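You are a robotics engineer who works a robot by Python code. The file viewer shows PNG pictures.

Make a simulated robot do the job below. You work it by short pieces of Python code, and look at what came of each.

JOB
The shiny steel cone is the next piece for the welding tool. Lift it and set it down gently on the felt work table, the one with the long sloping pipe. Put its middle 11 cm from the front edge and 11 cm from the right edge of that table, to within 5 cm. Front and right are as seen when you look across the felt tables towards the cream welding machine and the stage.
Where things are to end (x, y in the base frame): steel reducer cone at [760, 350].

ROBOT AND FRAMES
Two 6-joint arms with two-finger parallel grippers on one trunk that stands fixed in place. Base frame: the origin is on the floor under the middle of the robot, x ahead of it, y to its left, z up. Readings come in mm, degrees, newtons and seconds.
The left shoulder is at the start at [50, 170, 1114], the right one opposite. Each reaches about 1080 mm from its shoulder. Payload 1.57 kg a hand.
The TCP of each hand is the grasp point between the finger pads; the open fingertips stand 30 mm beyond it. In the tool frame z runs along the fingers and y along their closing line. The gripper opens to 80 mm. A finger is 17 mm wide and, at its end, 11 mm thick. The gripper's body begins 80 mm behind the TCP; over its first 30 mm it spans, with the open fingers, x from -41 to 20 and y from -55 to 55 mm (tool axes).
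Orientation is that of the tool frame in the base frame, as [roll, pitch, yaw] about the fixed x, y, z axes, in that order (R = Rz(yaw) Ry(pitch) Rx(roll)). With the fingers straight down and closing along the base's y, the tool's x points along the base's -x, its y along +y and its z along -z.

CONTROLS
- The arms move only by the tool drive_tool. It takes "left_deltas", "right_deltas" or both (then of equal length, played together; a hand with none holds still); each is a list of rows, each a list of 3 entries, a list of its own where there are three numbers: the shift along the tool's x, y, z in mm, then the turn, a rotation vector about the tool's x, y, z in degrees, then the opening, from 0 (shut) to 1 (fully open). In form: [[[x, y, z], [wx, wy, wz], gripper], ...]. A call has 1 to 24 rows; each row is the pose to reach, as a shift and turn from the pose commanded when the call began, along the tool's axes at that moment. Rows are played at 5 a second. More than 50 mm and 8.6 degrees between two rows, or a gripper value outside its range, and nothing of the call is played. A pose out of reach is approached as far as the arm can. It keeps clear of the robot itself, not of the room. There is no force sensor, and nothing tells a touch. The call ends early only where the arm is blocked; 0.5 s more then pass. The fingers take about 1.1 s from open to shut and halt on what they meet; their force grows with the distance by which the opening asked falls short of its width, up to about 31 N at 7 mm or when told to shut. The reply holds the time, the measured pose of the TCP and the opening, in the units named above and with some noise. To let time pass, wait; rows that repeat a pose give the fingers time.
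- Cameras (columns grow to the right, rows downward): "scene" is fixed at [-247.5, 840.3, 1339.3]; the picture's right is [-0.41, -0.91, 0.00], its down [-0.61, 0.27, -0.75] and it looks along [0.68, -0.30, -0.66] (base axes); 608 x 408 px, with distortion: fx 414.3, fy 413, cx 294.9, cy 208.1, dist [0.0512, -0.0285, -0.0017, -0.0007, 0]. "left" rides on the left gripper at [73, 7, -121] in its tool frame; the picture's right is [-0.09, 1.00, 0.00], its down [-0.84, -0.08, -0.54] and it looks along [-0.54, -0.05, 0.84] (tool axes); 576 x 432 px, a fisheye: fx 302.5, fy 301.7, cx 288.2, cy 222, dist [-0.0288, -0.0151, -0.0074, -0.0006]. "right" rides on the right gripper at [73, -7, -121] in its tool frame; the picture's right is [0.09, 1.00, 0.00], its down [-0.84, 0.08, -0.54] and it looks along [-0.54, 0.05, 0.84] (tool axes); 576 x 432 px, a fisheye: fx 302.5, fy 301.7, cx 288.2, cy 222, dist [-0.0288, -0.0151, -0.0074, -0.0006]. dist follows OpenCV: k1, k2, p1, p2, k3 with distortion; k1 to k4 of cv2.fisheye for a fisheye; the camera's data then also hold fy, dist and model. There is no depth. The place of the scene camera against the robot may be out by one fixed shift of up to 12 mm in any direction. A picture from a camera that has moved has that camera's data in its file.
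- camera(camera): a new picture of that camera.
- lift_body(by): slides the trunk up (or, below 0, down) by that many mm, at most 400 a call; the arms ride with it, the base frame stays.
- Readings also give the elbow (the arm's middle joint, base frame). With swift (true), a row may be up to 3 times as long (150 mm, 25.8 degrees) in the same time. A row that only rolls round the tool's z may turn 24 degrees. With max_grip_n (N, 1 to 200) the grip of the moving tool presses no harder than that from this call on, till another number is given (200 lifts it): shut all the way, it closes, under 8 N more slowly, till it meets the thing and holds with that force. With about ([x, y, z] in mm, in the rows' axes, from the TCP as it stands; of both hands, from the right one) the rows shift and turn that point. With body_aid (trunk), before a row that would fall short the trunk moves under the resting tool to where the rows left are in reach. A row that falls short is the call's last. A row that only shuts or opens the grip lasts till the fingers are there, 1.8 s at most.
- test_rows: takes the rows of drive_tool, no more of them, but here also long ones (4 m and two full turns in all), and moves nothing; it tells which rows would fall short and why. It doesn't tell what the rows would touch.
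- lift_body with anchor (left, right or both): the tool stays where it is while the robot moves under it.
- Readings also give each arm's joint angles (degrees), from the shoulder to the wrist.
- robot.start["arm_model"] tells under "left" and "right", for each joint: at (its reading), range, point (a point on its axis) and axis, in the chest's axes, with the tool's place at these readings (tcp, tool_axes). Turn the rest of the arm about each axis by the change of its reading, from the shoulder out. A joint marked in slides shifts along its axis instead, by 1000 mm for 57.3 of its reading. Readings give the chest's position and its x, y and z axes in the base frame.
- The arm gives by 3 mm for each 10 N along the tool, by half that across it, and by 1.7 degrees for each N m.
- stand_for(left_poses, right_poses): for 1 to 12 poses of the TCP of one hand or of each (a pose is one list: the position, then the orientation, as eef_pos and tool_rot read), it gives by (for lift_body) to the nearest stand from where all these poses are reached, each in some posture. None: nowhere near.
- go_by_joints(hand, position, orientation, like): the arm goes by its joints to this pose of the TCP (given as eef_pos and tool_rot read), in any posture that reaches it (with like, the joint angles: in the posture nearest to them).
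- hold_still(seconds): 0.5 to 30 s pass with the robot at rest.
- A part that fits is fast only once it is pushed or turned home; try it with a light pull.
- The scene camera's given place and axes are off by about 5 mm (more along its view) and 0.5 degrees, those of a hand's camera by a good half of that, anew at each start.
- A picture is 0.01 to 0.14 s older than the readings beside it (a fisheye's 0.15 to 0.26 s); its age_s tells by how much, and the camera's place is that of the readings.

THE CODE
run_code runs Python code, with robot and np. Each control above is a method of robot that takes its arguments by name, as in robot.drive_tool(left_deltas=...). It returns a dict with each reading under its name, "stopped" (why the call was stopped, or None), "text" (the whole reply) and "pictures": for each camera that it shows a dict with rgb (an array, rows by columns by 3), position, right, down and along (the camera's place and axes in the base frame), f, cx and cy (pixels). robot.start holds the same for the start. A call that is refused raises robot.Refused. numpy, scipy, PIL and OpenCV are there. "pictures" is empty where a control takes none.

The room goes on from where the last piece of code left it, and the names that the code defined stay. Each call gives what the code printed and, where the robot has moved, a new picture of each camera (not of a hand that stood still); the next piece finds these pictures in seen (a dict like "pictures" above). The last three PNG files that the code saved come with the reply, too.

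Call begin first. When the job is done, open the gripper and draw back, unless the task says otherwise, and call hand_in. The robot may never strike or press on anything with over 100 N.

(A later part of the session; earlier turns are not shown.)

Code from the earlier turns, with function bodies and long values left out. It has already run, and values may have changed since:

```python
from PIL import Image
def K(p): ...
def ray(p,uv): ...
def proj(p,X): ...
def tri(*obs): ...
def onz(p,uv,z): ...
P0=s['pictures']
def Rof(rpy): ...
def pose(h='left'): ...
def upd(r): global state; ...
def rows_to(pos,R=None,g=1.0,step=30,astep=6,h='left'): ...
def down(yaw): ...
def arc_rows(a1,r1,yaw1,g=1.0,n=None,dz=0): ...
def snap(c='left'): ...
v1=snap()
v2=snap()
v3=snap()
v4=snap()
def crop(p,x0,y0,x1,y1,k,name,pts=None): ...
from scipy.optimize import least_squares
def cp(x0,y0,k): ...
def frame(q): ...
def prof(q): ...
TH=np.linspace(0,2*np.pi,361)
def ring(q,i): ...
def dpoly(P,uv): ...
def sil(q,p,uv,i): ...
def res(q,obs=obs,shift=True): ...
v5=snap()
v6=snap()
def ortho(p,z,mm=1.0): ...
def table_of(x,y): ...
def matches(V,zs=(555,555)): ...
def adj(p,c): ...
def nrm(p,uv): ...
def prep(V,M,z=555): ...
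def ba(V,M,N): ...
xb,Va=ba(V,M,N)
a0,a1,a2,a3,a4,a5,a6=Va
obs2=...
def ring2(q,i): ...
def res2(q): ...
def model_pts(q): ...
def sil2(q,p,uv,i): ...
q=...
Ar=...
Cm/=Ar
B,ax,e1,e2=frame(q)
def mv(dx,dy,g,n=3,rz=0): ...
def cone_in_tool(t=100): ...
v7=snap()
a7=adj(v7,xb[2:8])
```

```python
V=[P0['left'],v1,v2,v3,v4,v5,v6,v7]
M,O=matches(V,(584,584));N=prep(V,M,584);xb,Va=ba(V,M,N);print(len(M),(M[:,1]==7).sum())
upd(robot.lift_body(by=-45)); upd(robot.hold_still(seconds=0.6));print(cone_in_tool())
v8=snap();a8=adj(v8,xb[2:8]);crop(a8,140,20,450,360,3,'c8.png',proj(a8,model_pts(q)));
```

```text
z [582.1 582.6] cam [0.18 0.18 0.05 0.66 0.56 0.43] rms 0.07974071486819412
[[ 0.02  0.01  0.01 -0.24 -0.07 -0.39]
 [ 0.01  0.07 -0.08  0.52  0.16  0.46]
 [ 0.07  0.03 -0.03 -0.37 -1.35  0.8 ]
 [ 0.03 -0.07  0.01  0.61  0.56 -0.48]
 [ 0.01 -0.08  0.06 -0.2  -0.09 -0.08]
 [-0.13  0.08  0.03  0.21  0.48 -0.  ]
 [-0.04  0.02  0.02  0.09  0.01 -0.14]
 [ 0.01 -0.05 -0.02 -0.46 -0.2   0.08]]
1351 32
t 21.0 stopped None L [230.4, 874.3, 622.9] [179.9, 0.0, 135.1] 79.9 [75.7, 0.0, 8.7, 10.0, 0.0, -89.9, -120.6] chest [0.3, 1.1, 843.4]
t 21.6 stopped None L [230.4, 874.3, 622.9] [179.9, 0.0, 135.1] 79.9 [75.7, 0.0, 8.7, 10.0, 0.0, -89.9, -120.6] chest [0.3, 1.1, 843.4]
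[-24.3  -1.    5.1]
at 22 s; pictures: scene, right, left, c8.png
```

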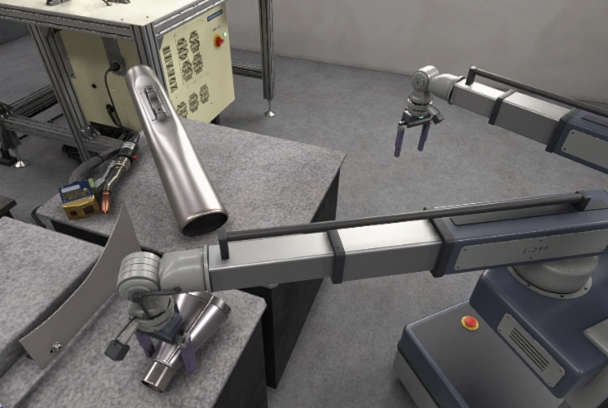

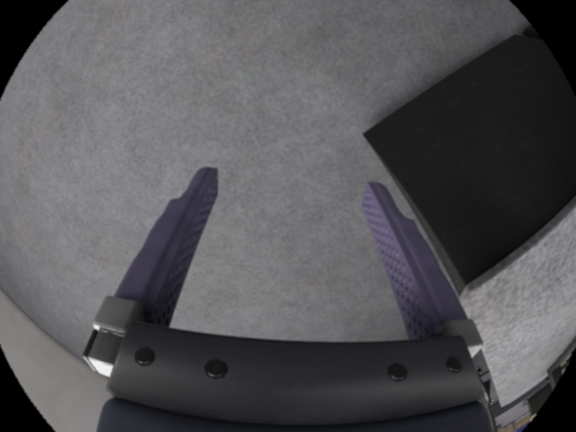

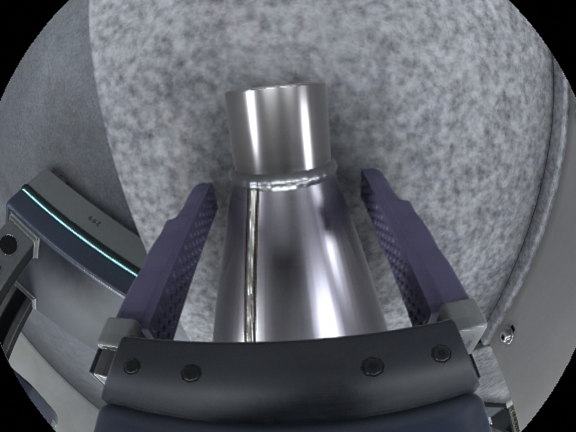

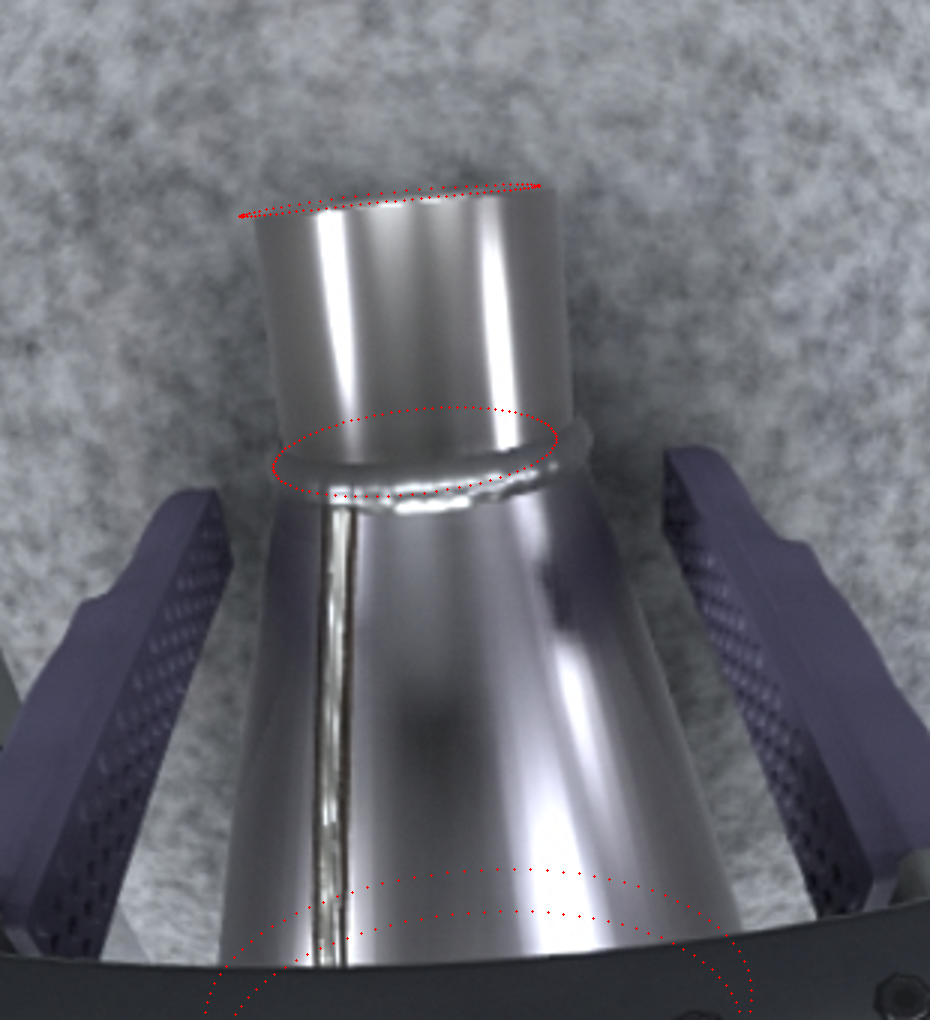

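```python
mv(-16,0.8,1.0,n=4);print(cone_in_tool())
robot.hold_still(seconds=0.5);v9=snap();crop(v9,140,20,450,360,3,'c9.png')
r=upd(robot.drive_tool(left_deltas=[[[0,0,0],[0,0,0],g] for g in (0.95,0.92,0.89,0.86,0.82,0.78,0.7,0.0,0.0)]))
upd(robot.hold_still(seconds=0.6))
v10=snap();crop(v10,140,20,450,360,3,'c10.png');
```

```text
t 22.8 stopped None L [241.3, 864.0, 622.5] [179.9, 0.0, 135.1] 79.9 [74.6, 0.0, 8.4, 9.8, 0.0, -89.8, -119.4] chest [0.4, 1.0, 843.4]
[-9.3 -1.4  4.7]
t 25.3 stopped None L [241.5, 864.1, 622.5] [179.8, 0.1, 135.1] 74.1 [74.6, 0.0, 8.5, 9.8, 0.1, -89.9, -119.5] chest [0.4, 1.0, 843.4]
t 25.9 stopped None L [241.5, 864.1, 622.5] [179.8, 0.1, 135.1] 74.1 [74.6, 0.0, 8.5, 9.8, 0.1, -89.9, -119.5] chest [0.4, 1.0, 843.4]
at 26 s; pictures: scene, left, c9.png, c10.png
```

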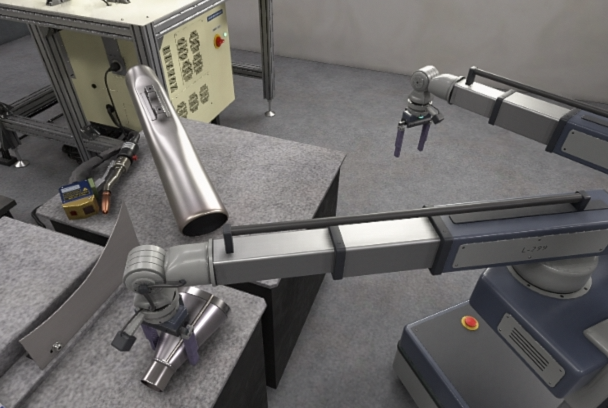

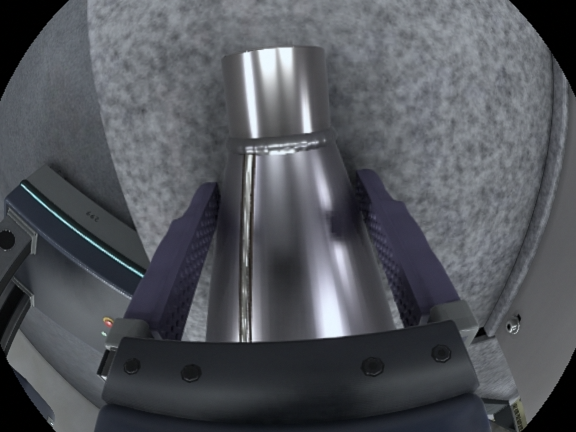

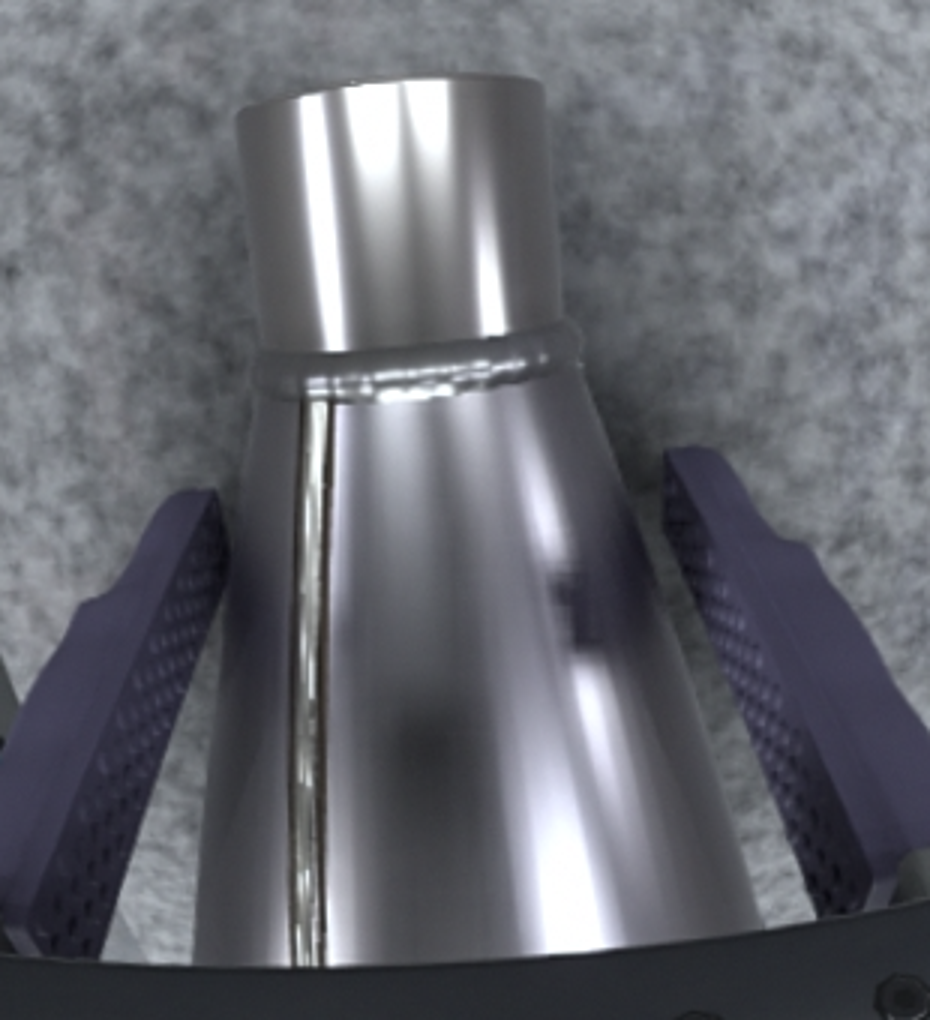

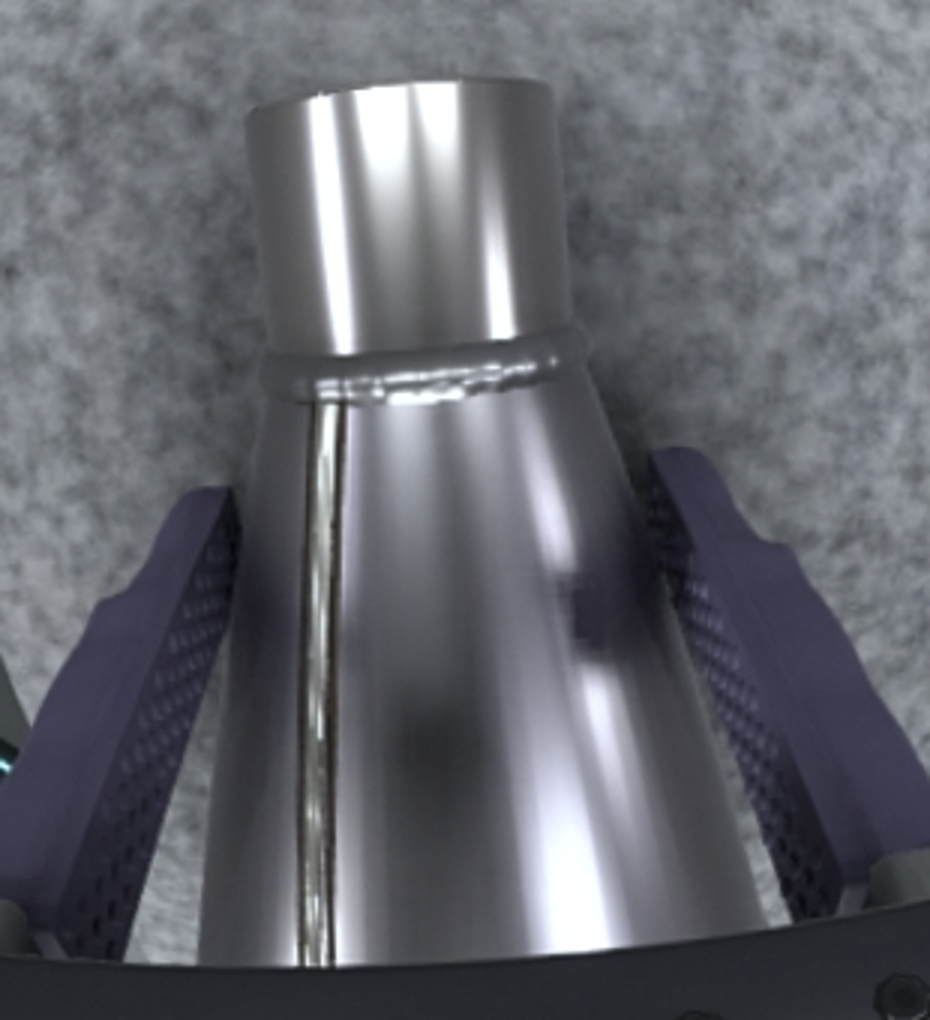

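```python
upd(robot.lift_body(by=12)); upd(robot.hold_still(seconds=1.0))
v11=snap();upd(robot.hold_still(seconds=3.0));v12=snap()
Image.fromarray(np.hstack([v['rgb'][20:360,170:420] for v in (v10,v11,v12)])).resize((1500,680),Image.BICUBIC).save('cmp.png')
```

```text
t 27.1 stopped None L [241.5, 863.3, 634.5] [-179.9, 0.1, 135.2] 72.4 [74.6, 0.0, 8.5, 9.8, 0.0, -90.1, -119.4] chest [0.2, 1.5, 855.5]
t 28.1 stopped None L [241.4, 863.2, 634.5] [-179.9, 0.1, 135.2] 72.4 [74.6, 0.0, 8.5, 9.8, 0.0, -90.1, -119.4] chest [0.2, 1.6, 855.5]
t 31.1 stopped None L [241.4, 863.2, 634.5] [-179.9, 0.1, 135.2] 72.4 [74.6, 0.0, 8.5, 9.8, 0.0, -90.1, -119.4] chest [0.2, 1.5, 855.5]
at 31 s; pictures: scene, right, left, cmp.png
```

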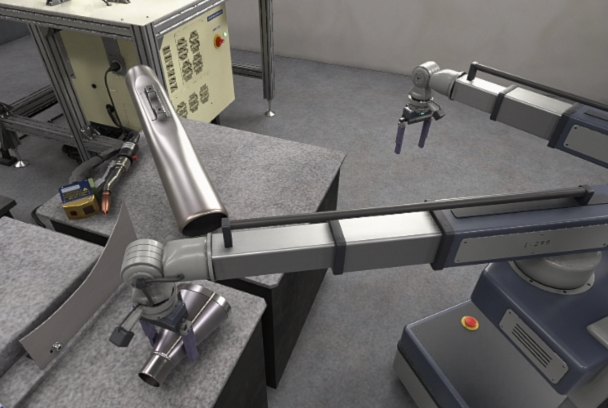

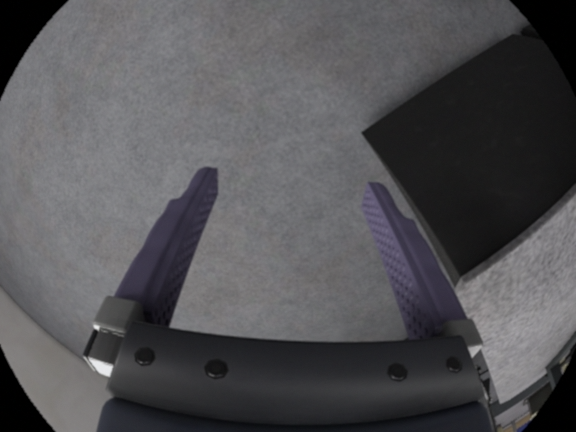

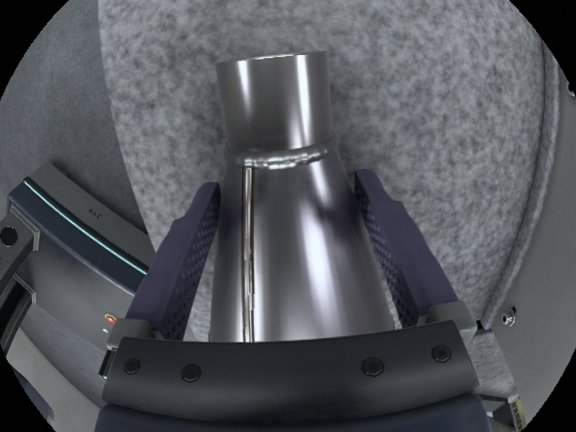

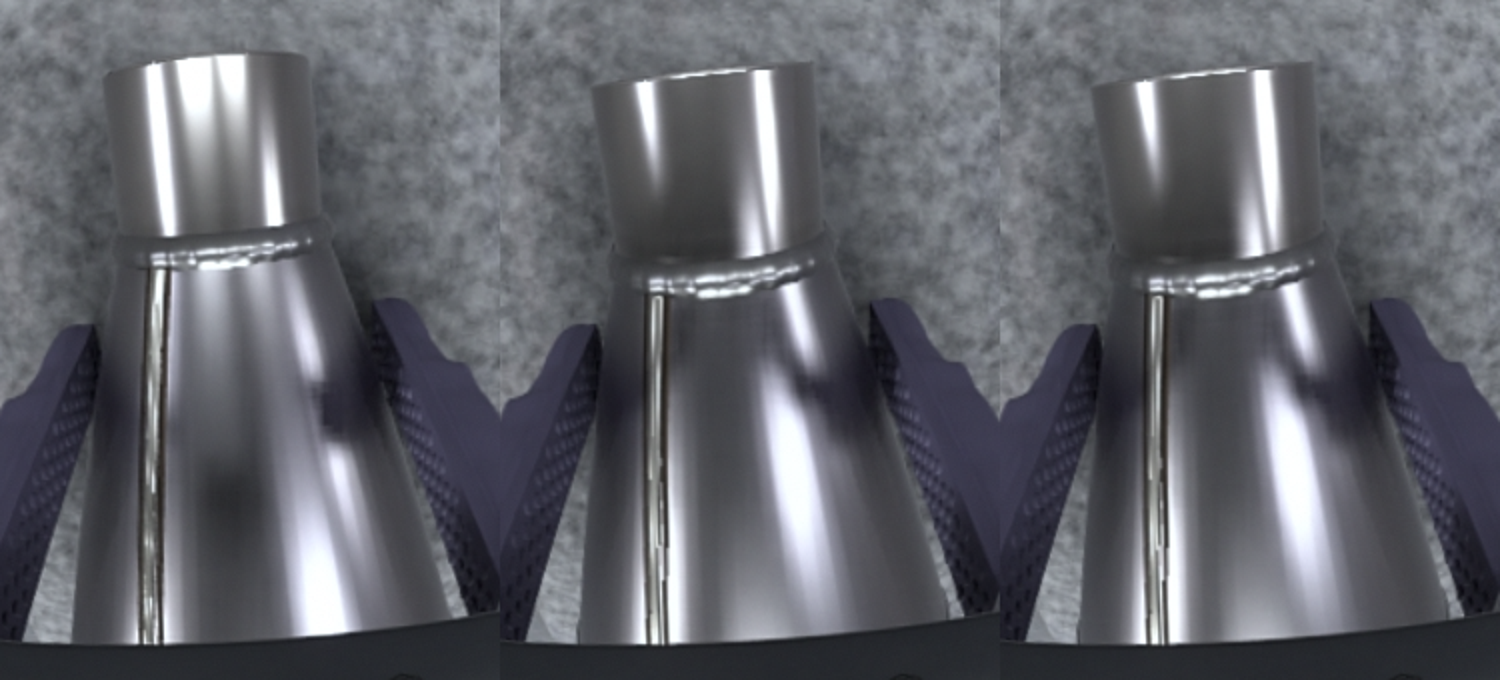

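```python
for d in (-4,-4,-4): upd(robot.lift_body(by=d))
robot.hold_still(seconds=0.5);va=snap()
r=upd(robot.drive_tool(left_deltas=[[[0,0,0],[0,0,0],g] for g in (0.8,0.82,0.84,0.86,0.88,0.9,0.92,0.95,1.0,1.0)]))
robot.hold_still(seconds=0.8);vb=snap()
Image.fromarray(np.hstack([v['rgb'][20:360,170:420] for v in (v10,va,vb)])).resize((1500,680),Image.BICUBIC).save('cmp.png')
```

```text
t 31.9 stopped None L [242.3, 863.3, 630.4] [-179.8, 0.0, 135.1] 72.5 [74.5, 0.0, 8.5, 9.8, -0.1, -90.1, -119.4] chest [0.9, 0.7, 852.4]
t 32.6 stopped None L [241.6, 862.5, 627.4] [-179.8, 0.1, 135.1] 72.3 [74.5, 0.0, 8.5, 9.8, -0.1, -90.1, -119.4] chest [-0.9, 0.2, 848.8]
t 33.5 stopped None L [241.9, 863.5, 622.3] [-179.8, 0.0, 135.0] 72.1 [74.5, 0.0, 8.5, 9.8, -0.1, -90.2, -119.6] chest [-0.9, 1.5, 843.8]
t 36.8 stopped None L [241.9, 863.8, 622.3] [-179.9, 0.0, 135.1] 79.9 [74.6, 0.0, 8.5, 9.8, 0.0, -89.9, -119.5] chest [-0.9, 1.3, 843.6]
at 38 s; pictures: scene, right, left, cmp.png
```

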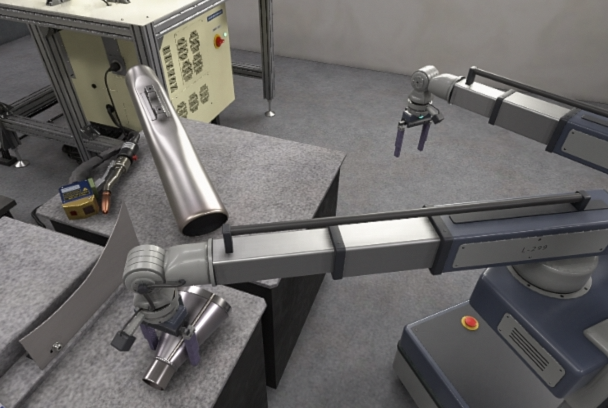

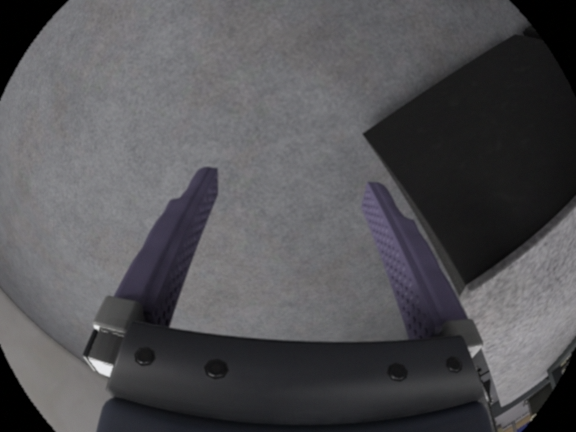

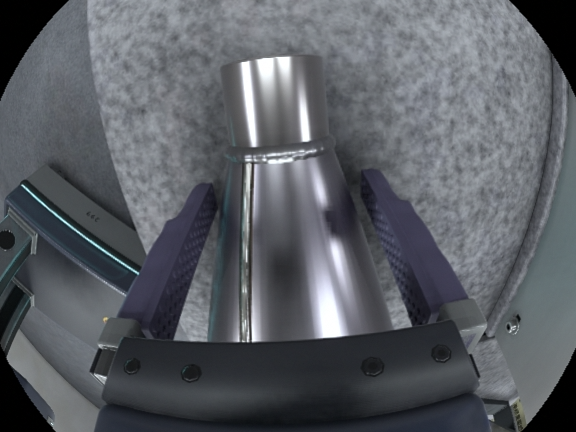

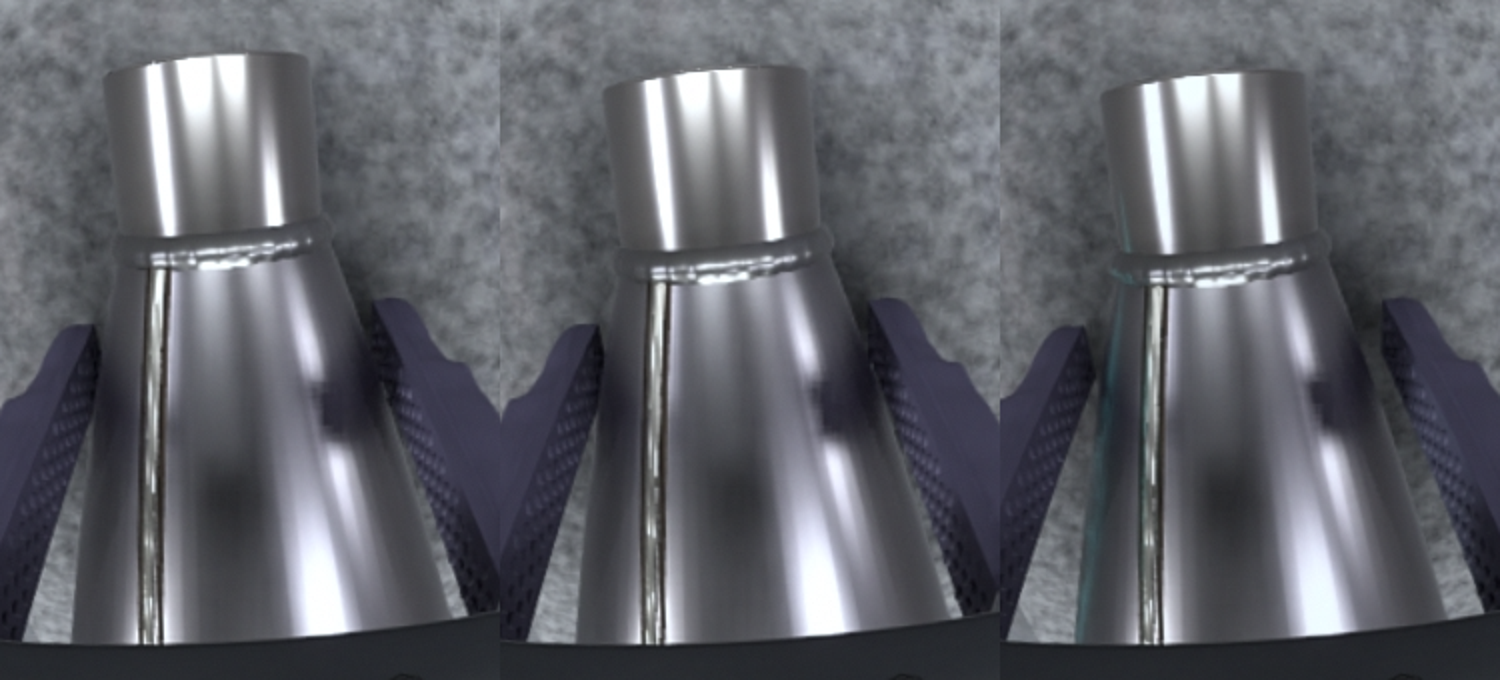

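```python
ab=adj(vb,xb[2:8]);p,R=pose()
def tl(X): return R.inv().apply(np.array(X)-p).round(1)
print('bead top edge',tl(onz(ab,(280,146.5),633)),'end top',tl(onz(ab,(272.5,56.5),628)))
print('neck sides',tl(onz(ab,(221,72),608)),tl(onz(ab,(322.5,63),608)),tl(onz(ab,(229,143),613)),tl(onz(ab,(329,133),613)))
print('bead sides',tl(onz(ab,(224,155),613)),tl(onz(ab,(335.5,141),613)))
```

```text
bead top edge [ 36.6   0.6 -10.7] end top [71.3  1.2 -5.7]
neck sides [ 67.2 -22.9  14.3] [66.5 21.6 14.3] [ 34.3 -23.2   9.3] [34.8 22.   9.3]
bead sides [ 28.9 -26.5   9.3] [30.7 24.7  9.3]
at 38 s; pictures: none, as the robot has not moved
```

```python
mv(44,-0.5,1.0,n=4)
upd(robot.lift_body(by=-4))
r=upd(robot.drive_tool(left_deltas=[[[0,0,0],[0,0,0],g] for g in (0.85,0.72,0.66)]))
robot.hold_still(seconds=0.5);vc=snap();crop(vc,170,100,420,360,4,'c9.png')
r=upd(robot.drive_tool(left_deltas=[[[0,0,0],[0,0,0],g] for g in (0.62,0.58,0.54,0.5,0.45,0.0,0.0)]))
upd(robot.hold_still(seconds=0.6))
vd=snap();crop(vd,170,100,420,360,4,'c10.png');
```

```text
t 39.4 stopped None L [209.6, 894.4, 622.5] [-179.9, 0.0, 135.1] 79.9 [77.6, 0.0, 9.1, 10.4, 0.0, -89.9, -122.5] chest [-1.0, 1.4, 843.6]
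t 40.0 stopped None L [209.6, 894.6, 618.2] [-179.9, 0.0, 135.1] 79.9 [77.6, 0.0, 9.1, 10.4, 0.0, -89.9, -122.5] chest [1.0, 0.5, 839.7]
t 41.4 stopped None L [210.1, 895.1, 618.5] [-179.9, 0.2, 135.1] 53.1 [77.6, 0.0, 9.1, 10.4, 0.1, -90.1, -122.5] chest [1.0, 0.5, 839.9]
t 44.1 stopped None L [209.5, 895.0, 618.4] [179.9, 0.1, 135.2] 45.3 [77.6, 0.0, 9.1, 10.4, 0.1, -89.9, -122.5] chest [1.1, 0.5, 839.9]
t 44.8 stopped None L [209.4, 894.9, 618.4] [-179.9, 0.1, 135.2] 45.3 [77.6, 0.0, 9.1, 10.4, 0.1, -89.9, -122.5] chest [1.1, 0.5, 839.9]
at 45 s; pictures: scene, right, left, c9.png, c10.png
```

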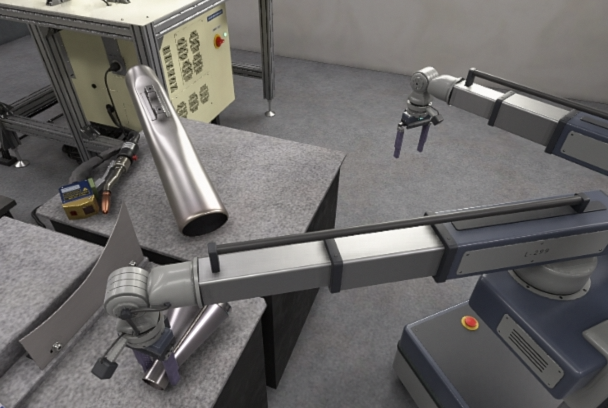

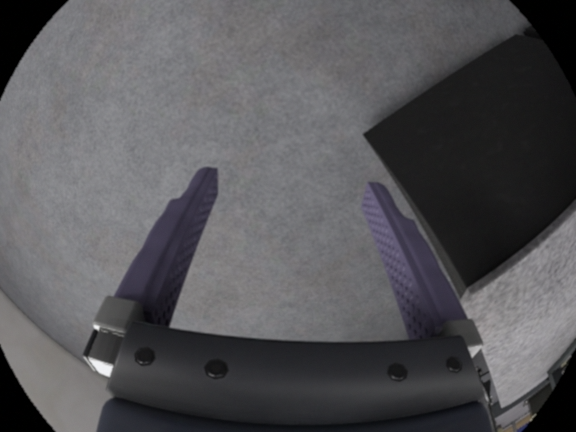

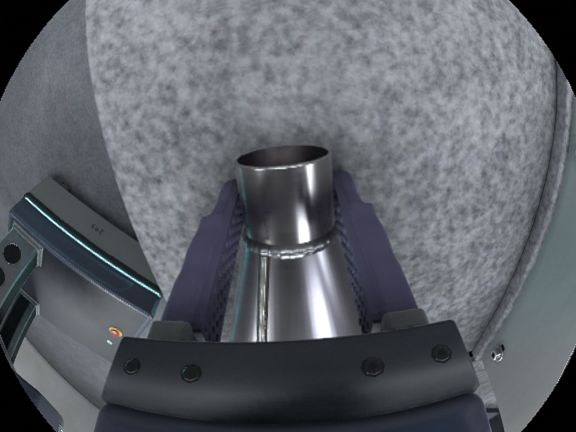

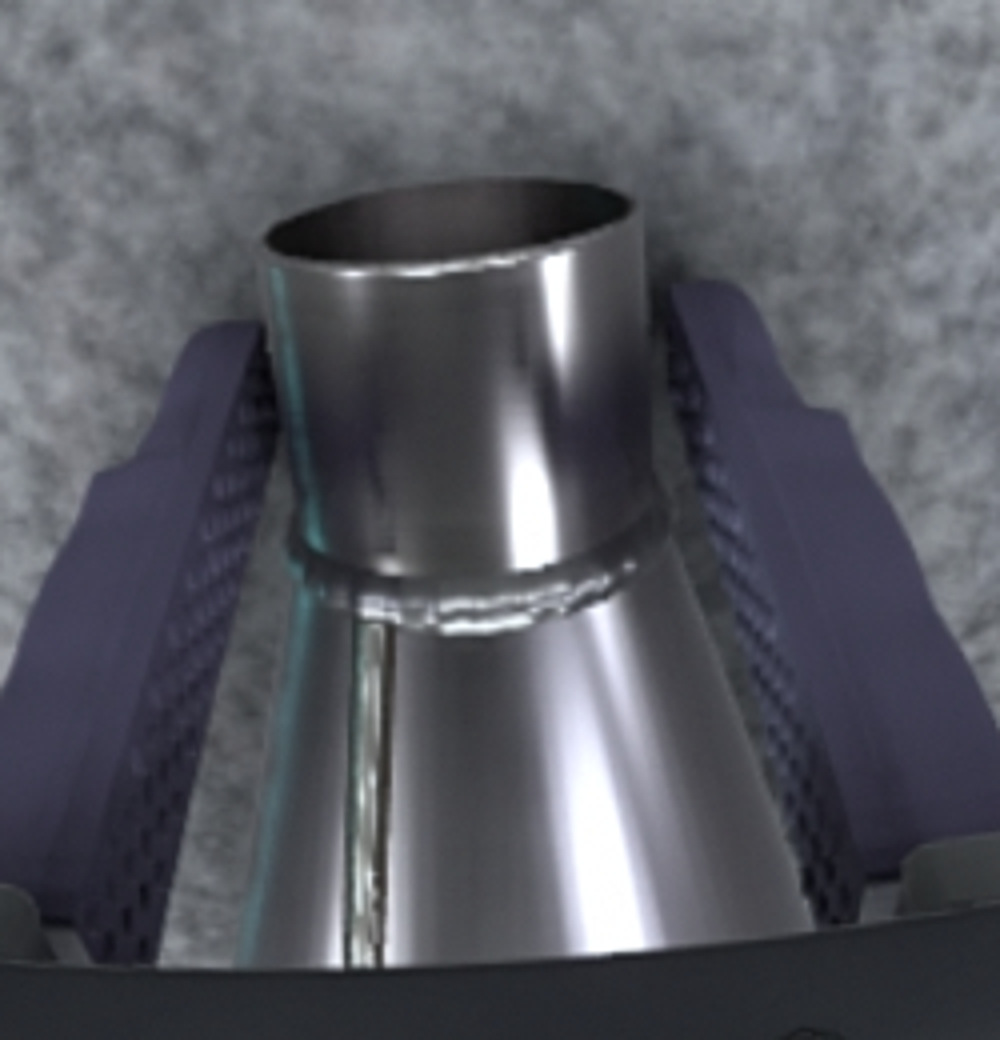

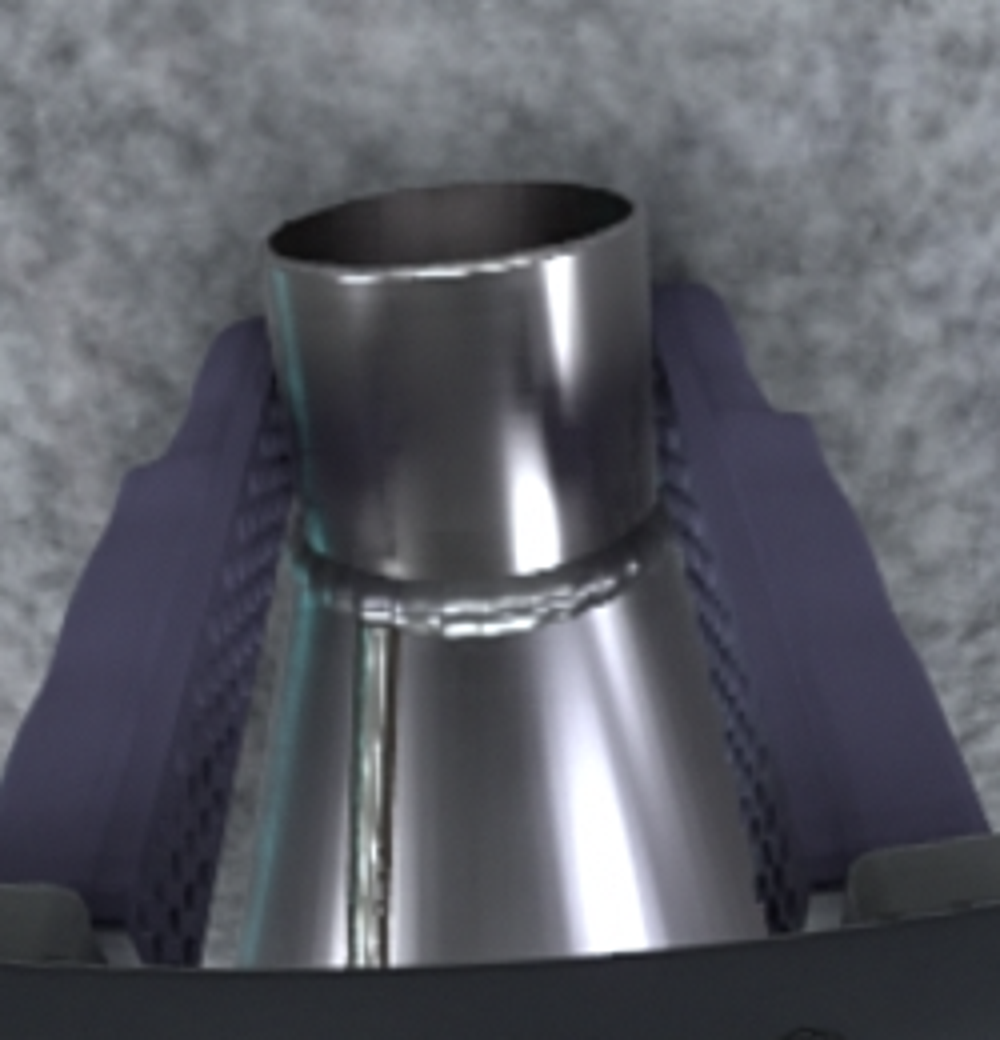

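```python
sd=seen['scene']
upd(robot.lift_body(by=12)); upd(robot.hold_still(seconds=1.0))
ve=snap();upd(robot.hold_still(seconds=3.0));vf=snap();sf=snap('scene')
Image.fromarray(np.hstack([v['rgb'][120:360,190:400] for v in (vd,ve,vf)])).resize((1890,720),Image.BICUBIC).save('cmp.png')
Image.fromarray(np.hstack([v['rgb'][270:408,120:260] for v in (sd,sf)])).resize((1400,690),Image.BICUBIC).save('cmp2.png')
```

```text
t 45.6 stopped None L [209.9, 894.8, 629.0] [-179.8, -0.1, 135.1] 45.3 [77.5, 0.0, 9.1, 10.4, -0.2, -89.9, -122.4] chest [0.8, 1.9, 852.7]
t 46.6 stopped None L [209.9, 894.8, 629.0] [-179.8, -0.1, 135.1] 45.3 [77.5, 0.0, 9.1, 10.4, -0.2, -89.9, -122.4] chest [0.8, 1.9, 852.7]
t 49.6 stopped None L [209.9, 894.8, 629.0] [-179.8, -0.1, 135.1] 45.3 [77.5, 0.0, 9.1, 10.4, -0.2, -89.9, -122.4] chest [0.8, 1.9, 852.7]
at 50 s; pictures: scene, right, left, cmp.png, cmp2.png
```

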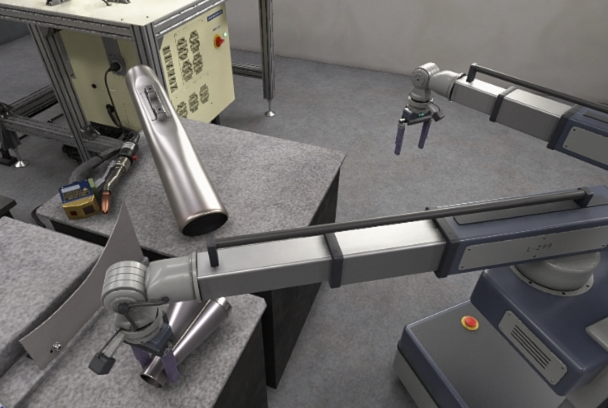

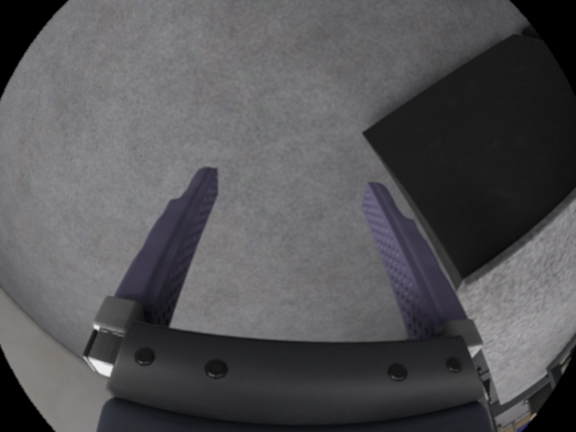

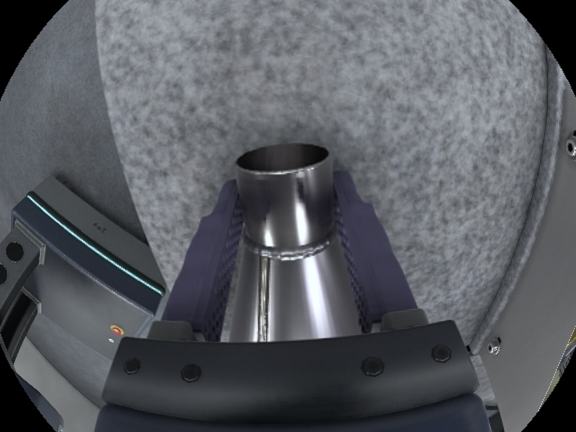

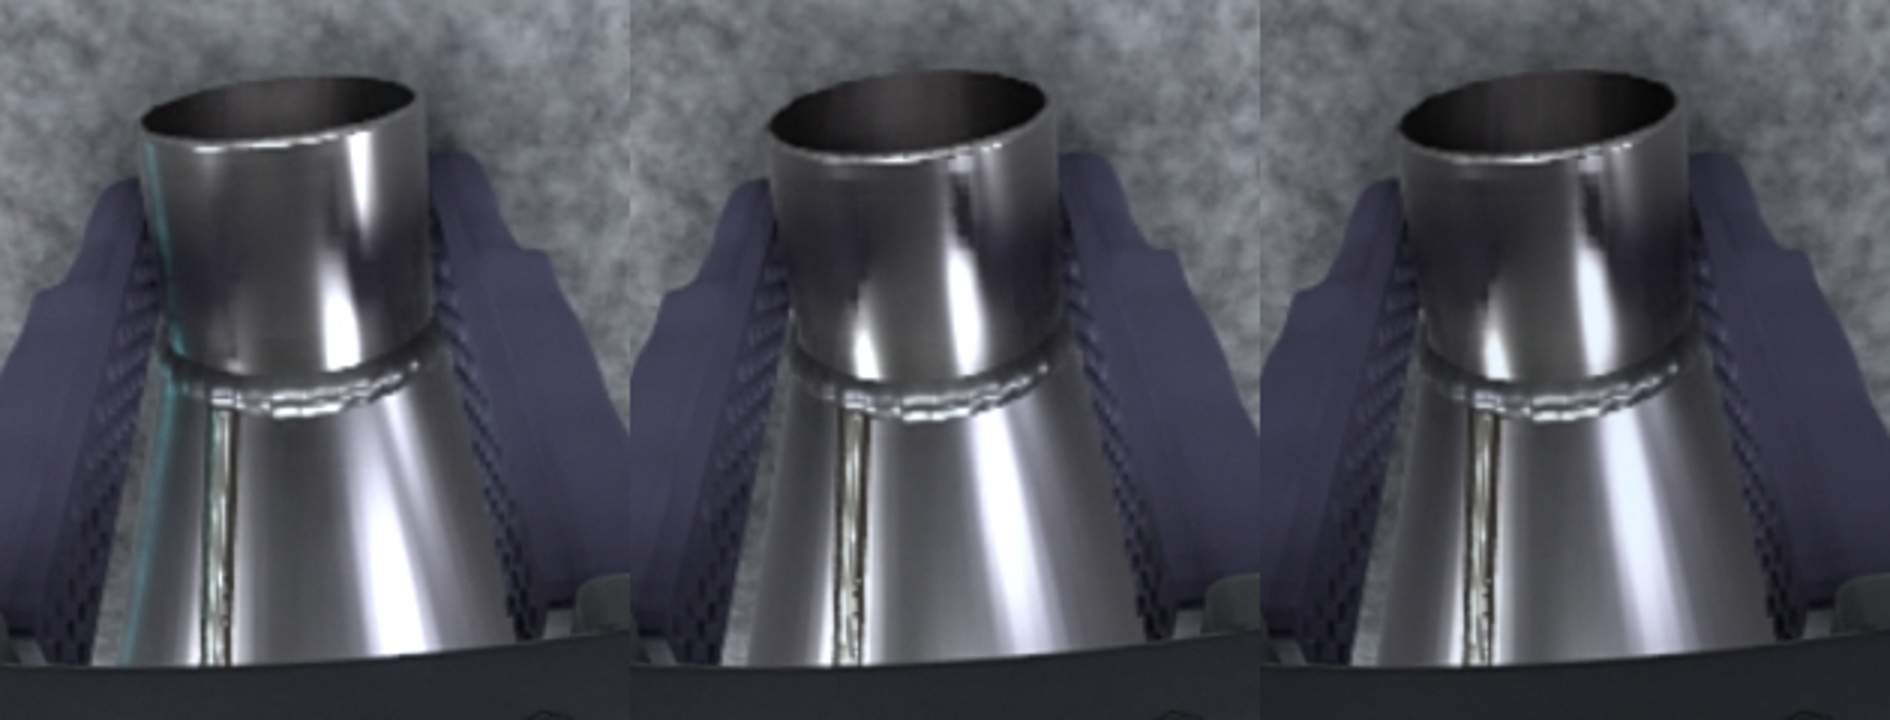

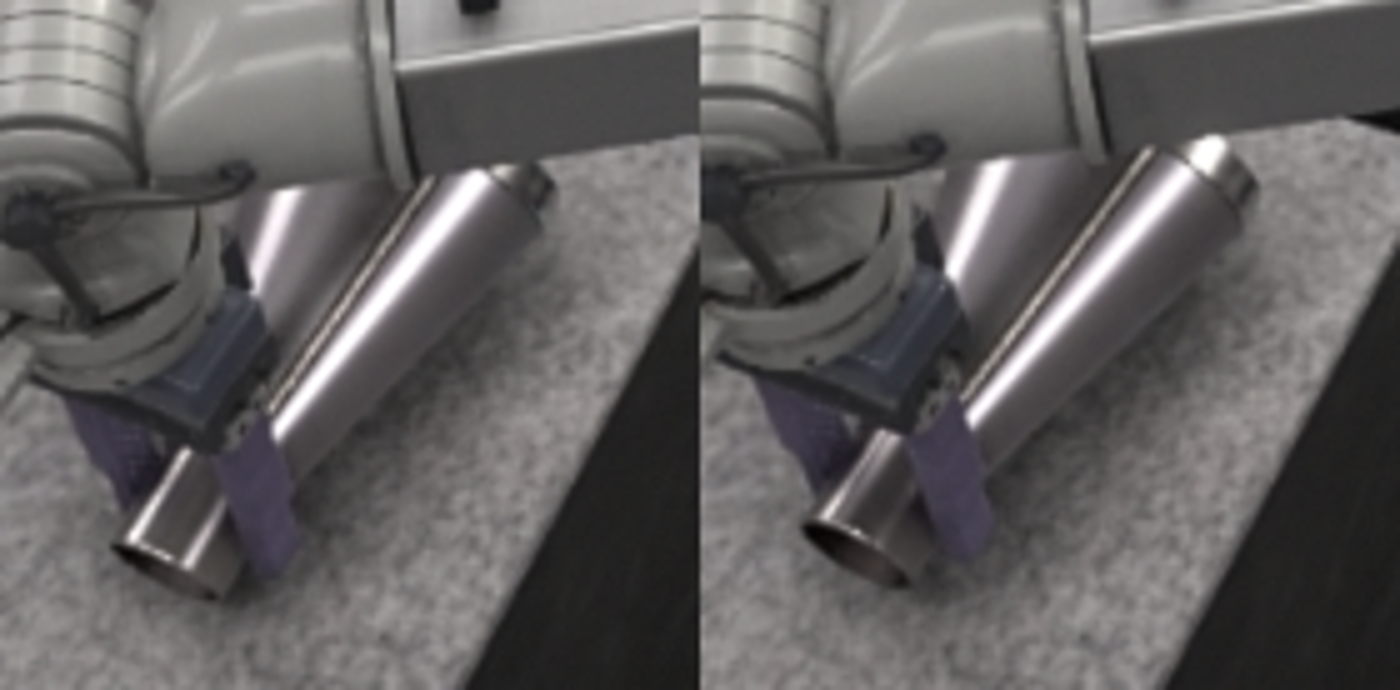

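```python
ZT=582.5;TP=156.5;ZP=11.0
qn=q.copy();qn[11]=1.0;qn[12]=0;qn[13]=0;qn[8]=22.7
def held_q(th):
    p,R=pose();Pp=p+R.apply([0,0,ZP]);x=R.apply([1,0,0]);yaw=np.degrees(np.arctan2(x[1],x[0]))
    qq=qn.copy();qq[3]=yaw;qq[4]=-th;qq[:3]=0
    _,a,_,_=frame(qq);qq[:3]=Pp-TP*a;return qq
def th_ground():
    h=pose()[0][2]-ZP-ZT
    return np.degrees(np.arcsin(min(h/163.1,1)))-16.4
def dh(h): return np.sqrt(163.1**2-h*h)
def arc_step(dz):
    h=pose()[0][2]-ZP-ZT
    robot.lift_body(by=dz)
    dx=dh(h+dz)-dh(h)
    mv(dx,0,0.0,n=2)
def look(name,th=None):
    robot.hold_still(seconds=0.5);v=snap();a=adj(v,xb[2:8]);th=th_ground() if th is None else th
    print('theta drawn',round(th,1));qq=held_q(th)
    im=crop(a,190,110,400,360,3,name,proj(a,np.vstack([ring2(qq,i)[::6] for i in (2,3)])))
    sc=snap('scene');return v,im,sc
ims=[];scs=[]
v,im,sc=look('t.png');ims.append(im);scs.append(sc)
for k in range(2):
    arc_step(10);arc_step(10)
    v,im,sc=look('t.png');ims.append(im);scs.append(sc)
Image.fromarray(np.hstack(ims)).save('cmp.png')
Image.fromarray(np.hstack([v['rgb'][250:408,110:260] for v in scs])).resize((1800,632),Image.BICUBIC).save('cmp2.png')
import os;os.remove('t.png')
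```

```text
theta drawn -3.8
t 51.6 stopped None L [209.1, 894.8, 640.5] [179.9, 0.4, 135.0] 45.2 [77.6, 0.0, 9.1, 10.4, 0.3, -90.1, -122.6] chest [-1.2, 1.9, 861.1]
t 53.8 stopped stopped in row 2 (left hand): the arm was blocked; the commanded pose is now the measured one L [210.8, 891.0, 654.5] [179.5, 0.0, 135.2] 29.3 [77.5, 0.0, 9.1, 10.4, 0.2, -89.8, -122.3] chest [-0.4, -1.5, 871.9]
stopped in row 2 (left hand): the arm was blocked; the commanded pose is now the measured one
theta drawn 5.6
t 55.8 stopped None L [211.1, 891.4, 654.4] [179.3, 0.0, 135.3] 25.3 [77.5, 0.0, 9.1, 10.3, 0.3, -89.5, -122.2] chest [-0.8, -0.8, 875.6]
t 57.7 stopped None L [217.5, 887.4, 662.8] [179.4, -0.1, 135.2] 0.3 [76.9, 0.0, 8.9, 10.2, 0.1, -89.5, -121.6] chest [-0.1, 0.9, 884.6]
theta drawn 8.7
at 58 s; pictures: scene, right, left, cmp.png, cmp2.png
```

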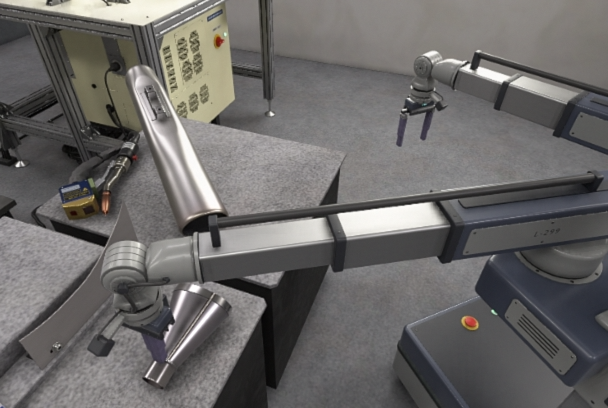

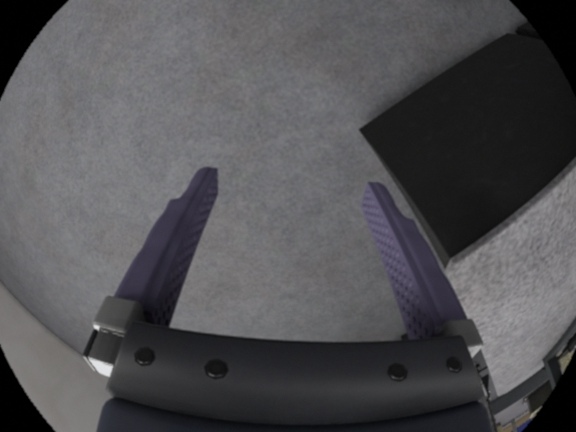

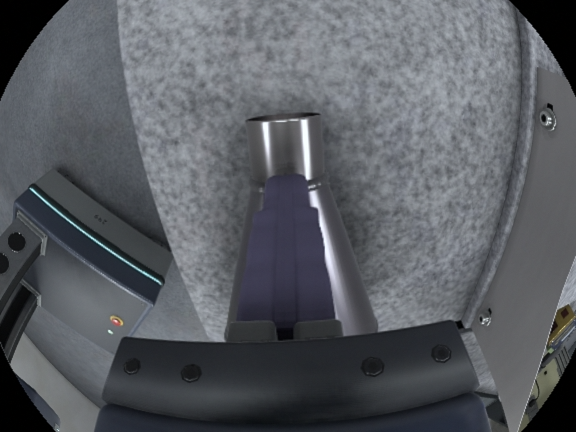

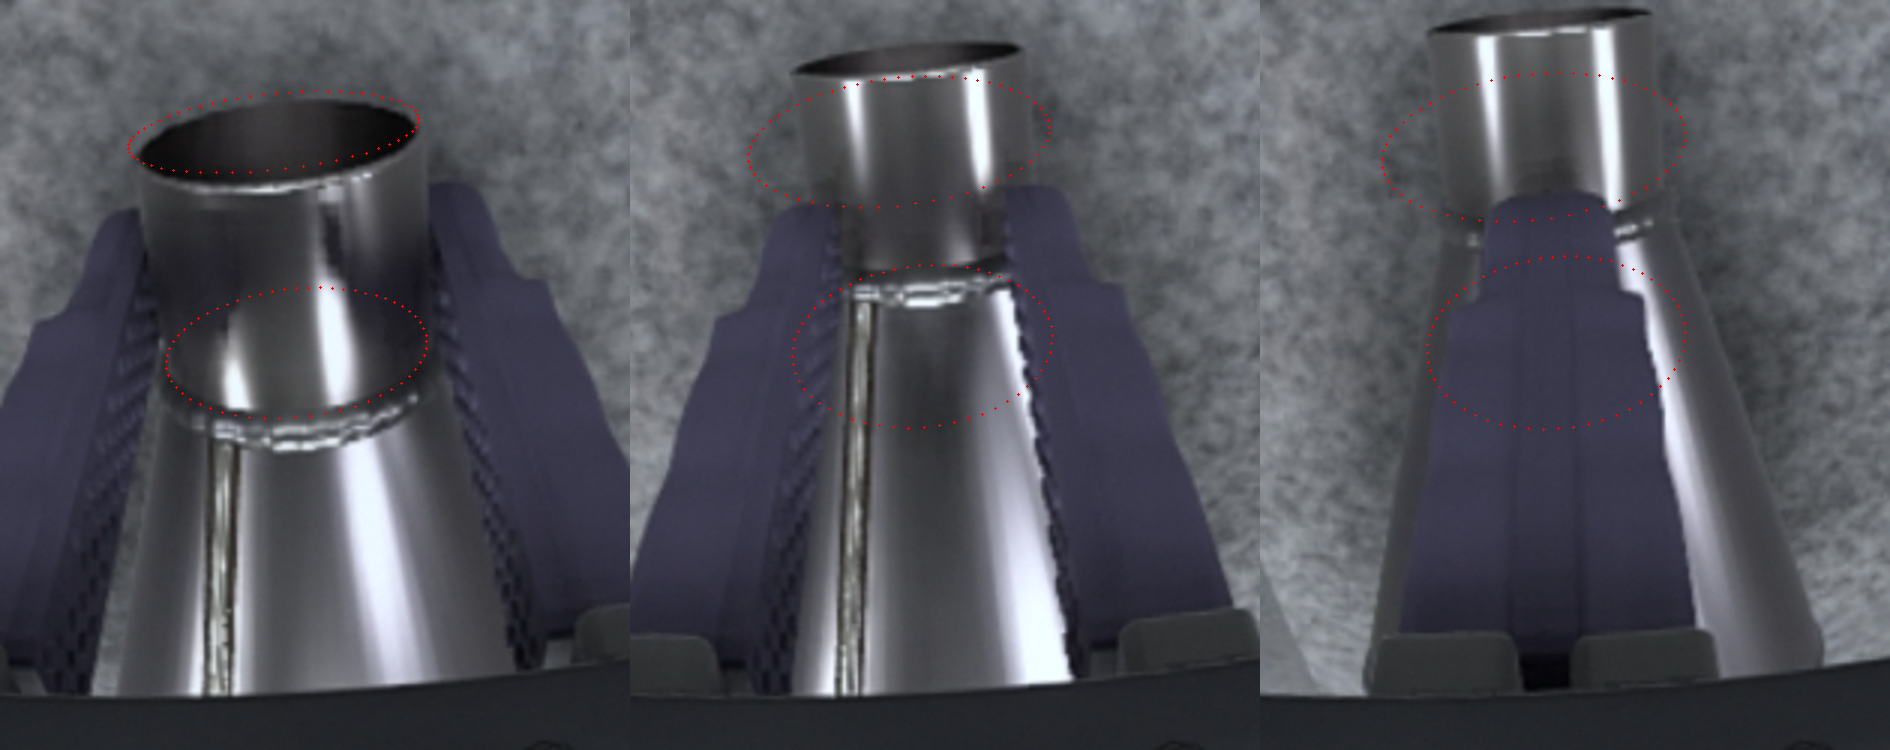

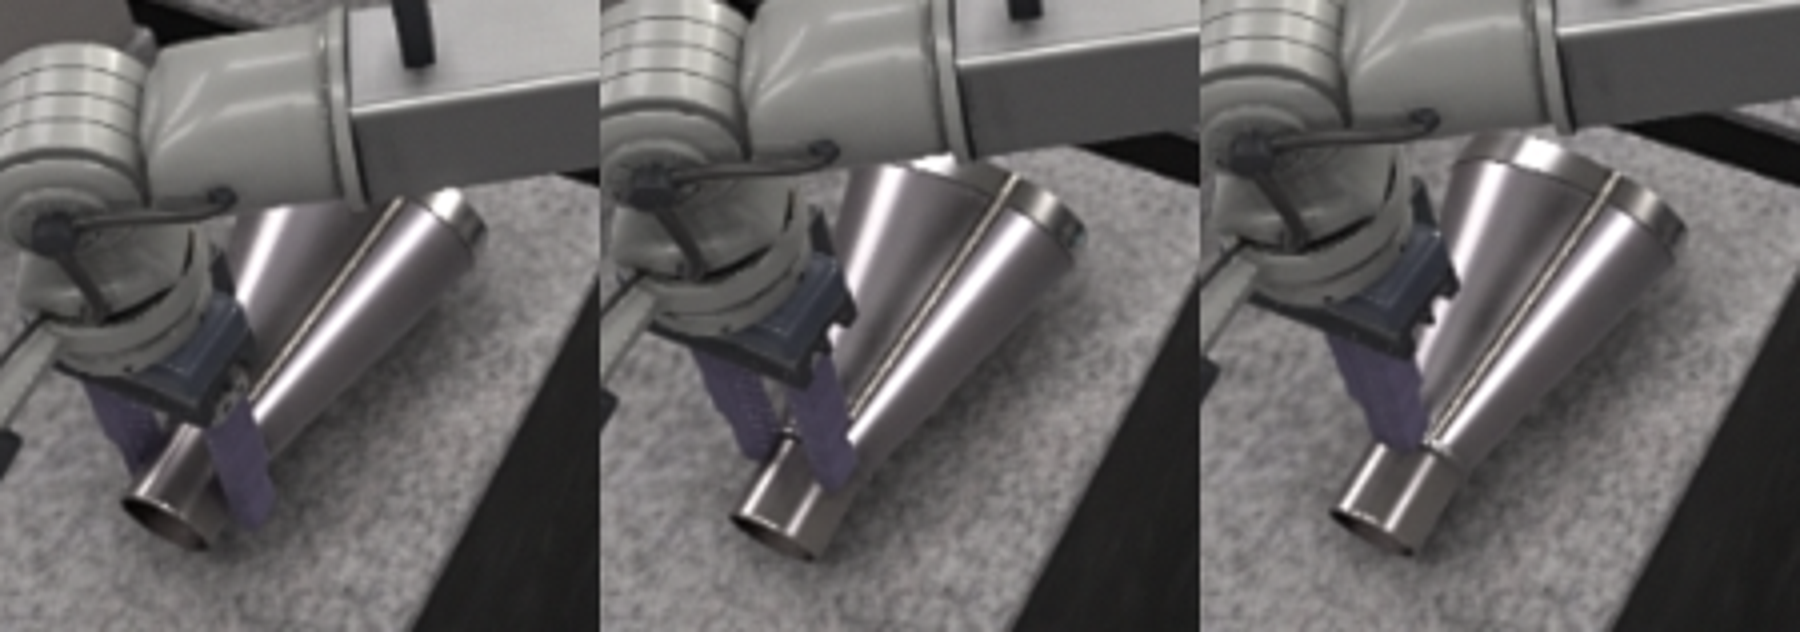

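```python
upd(robot.lift_body(by=150))
mv(-20,0,1.0,n=3)
robot.hold_still(seconds=1.0);w1=snap();b1=adj(w1,xb[2:8])
print('pipe end centre',tri((Va[2],(135,192)),(Va[3],(98,184)),(Va[4],(81,165)),(Va[5],(366,282))))
print('pipe end tips',tri((Va[2],(113,163)),(Va[3],(71,169)),(Va[4],(58,146))),tri((Va[2],(157,220)),(Va[3],(127,199)),(Va[4],(107,183))))
fw=cp(200,35,5);crop(b1,200,35,390,280,5,'c6.png',proj(b1,model_pts(q)));
```

```text
t 60.5 stopped None L [216.1, 888.1, 812.2] [179.5, -0.1, 135.2] 0.3 [76.9, 0.0, 8.9, 10.2, 0.2, -89.5, -121.6] chest [-1.0, 1.0, 1034.3]
t 62.1 stopped None L [231.5, 873.7, 813.3] [179.7, 0.0, 135.3] 79.9 [75.6, 0.0, 8.6, 9.9, 0.1, -89.7, -120.2] chest [-0.9, 1.0, 1034.4]
pipe end centre (array([543.9, 724.1, 629.6]), [np.float64(0.9), np.float64(0.7), np.float64(0.7), np.float64(1.1)])
pipe end tips (array([546.9, 664.7, 632.8]), [np.float64(3.8), np.float64(2.6), np.float64(1.2)]) (array([537.6, 782.4, 628. ]), [np.float64(4.4), np.float64(2.3), np.float64(2.4)])
at 63 s; pictures: scene, right, left, c6.png
```

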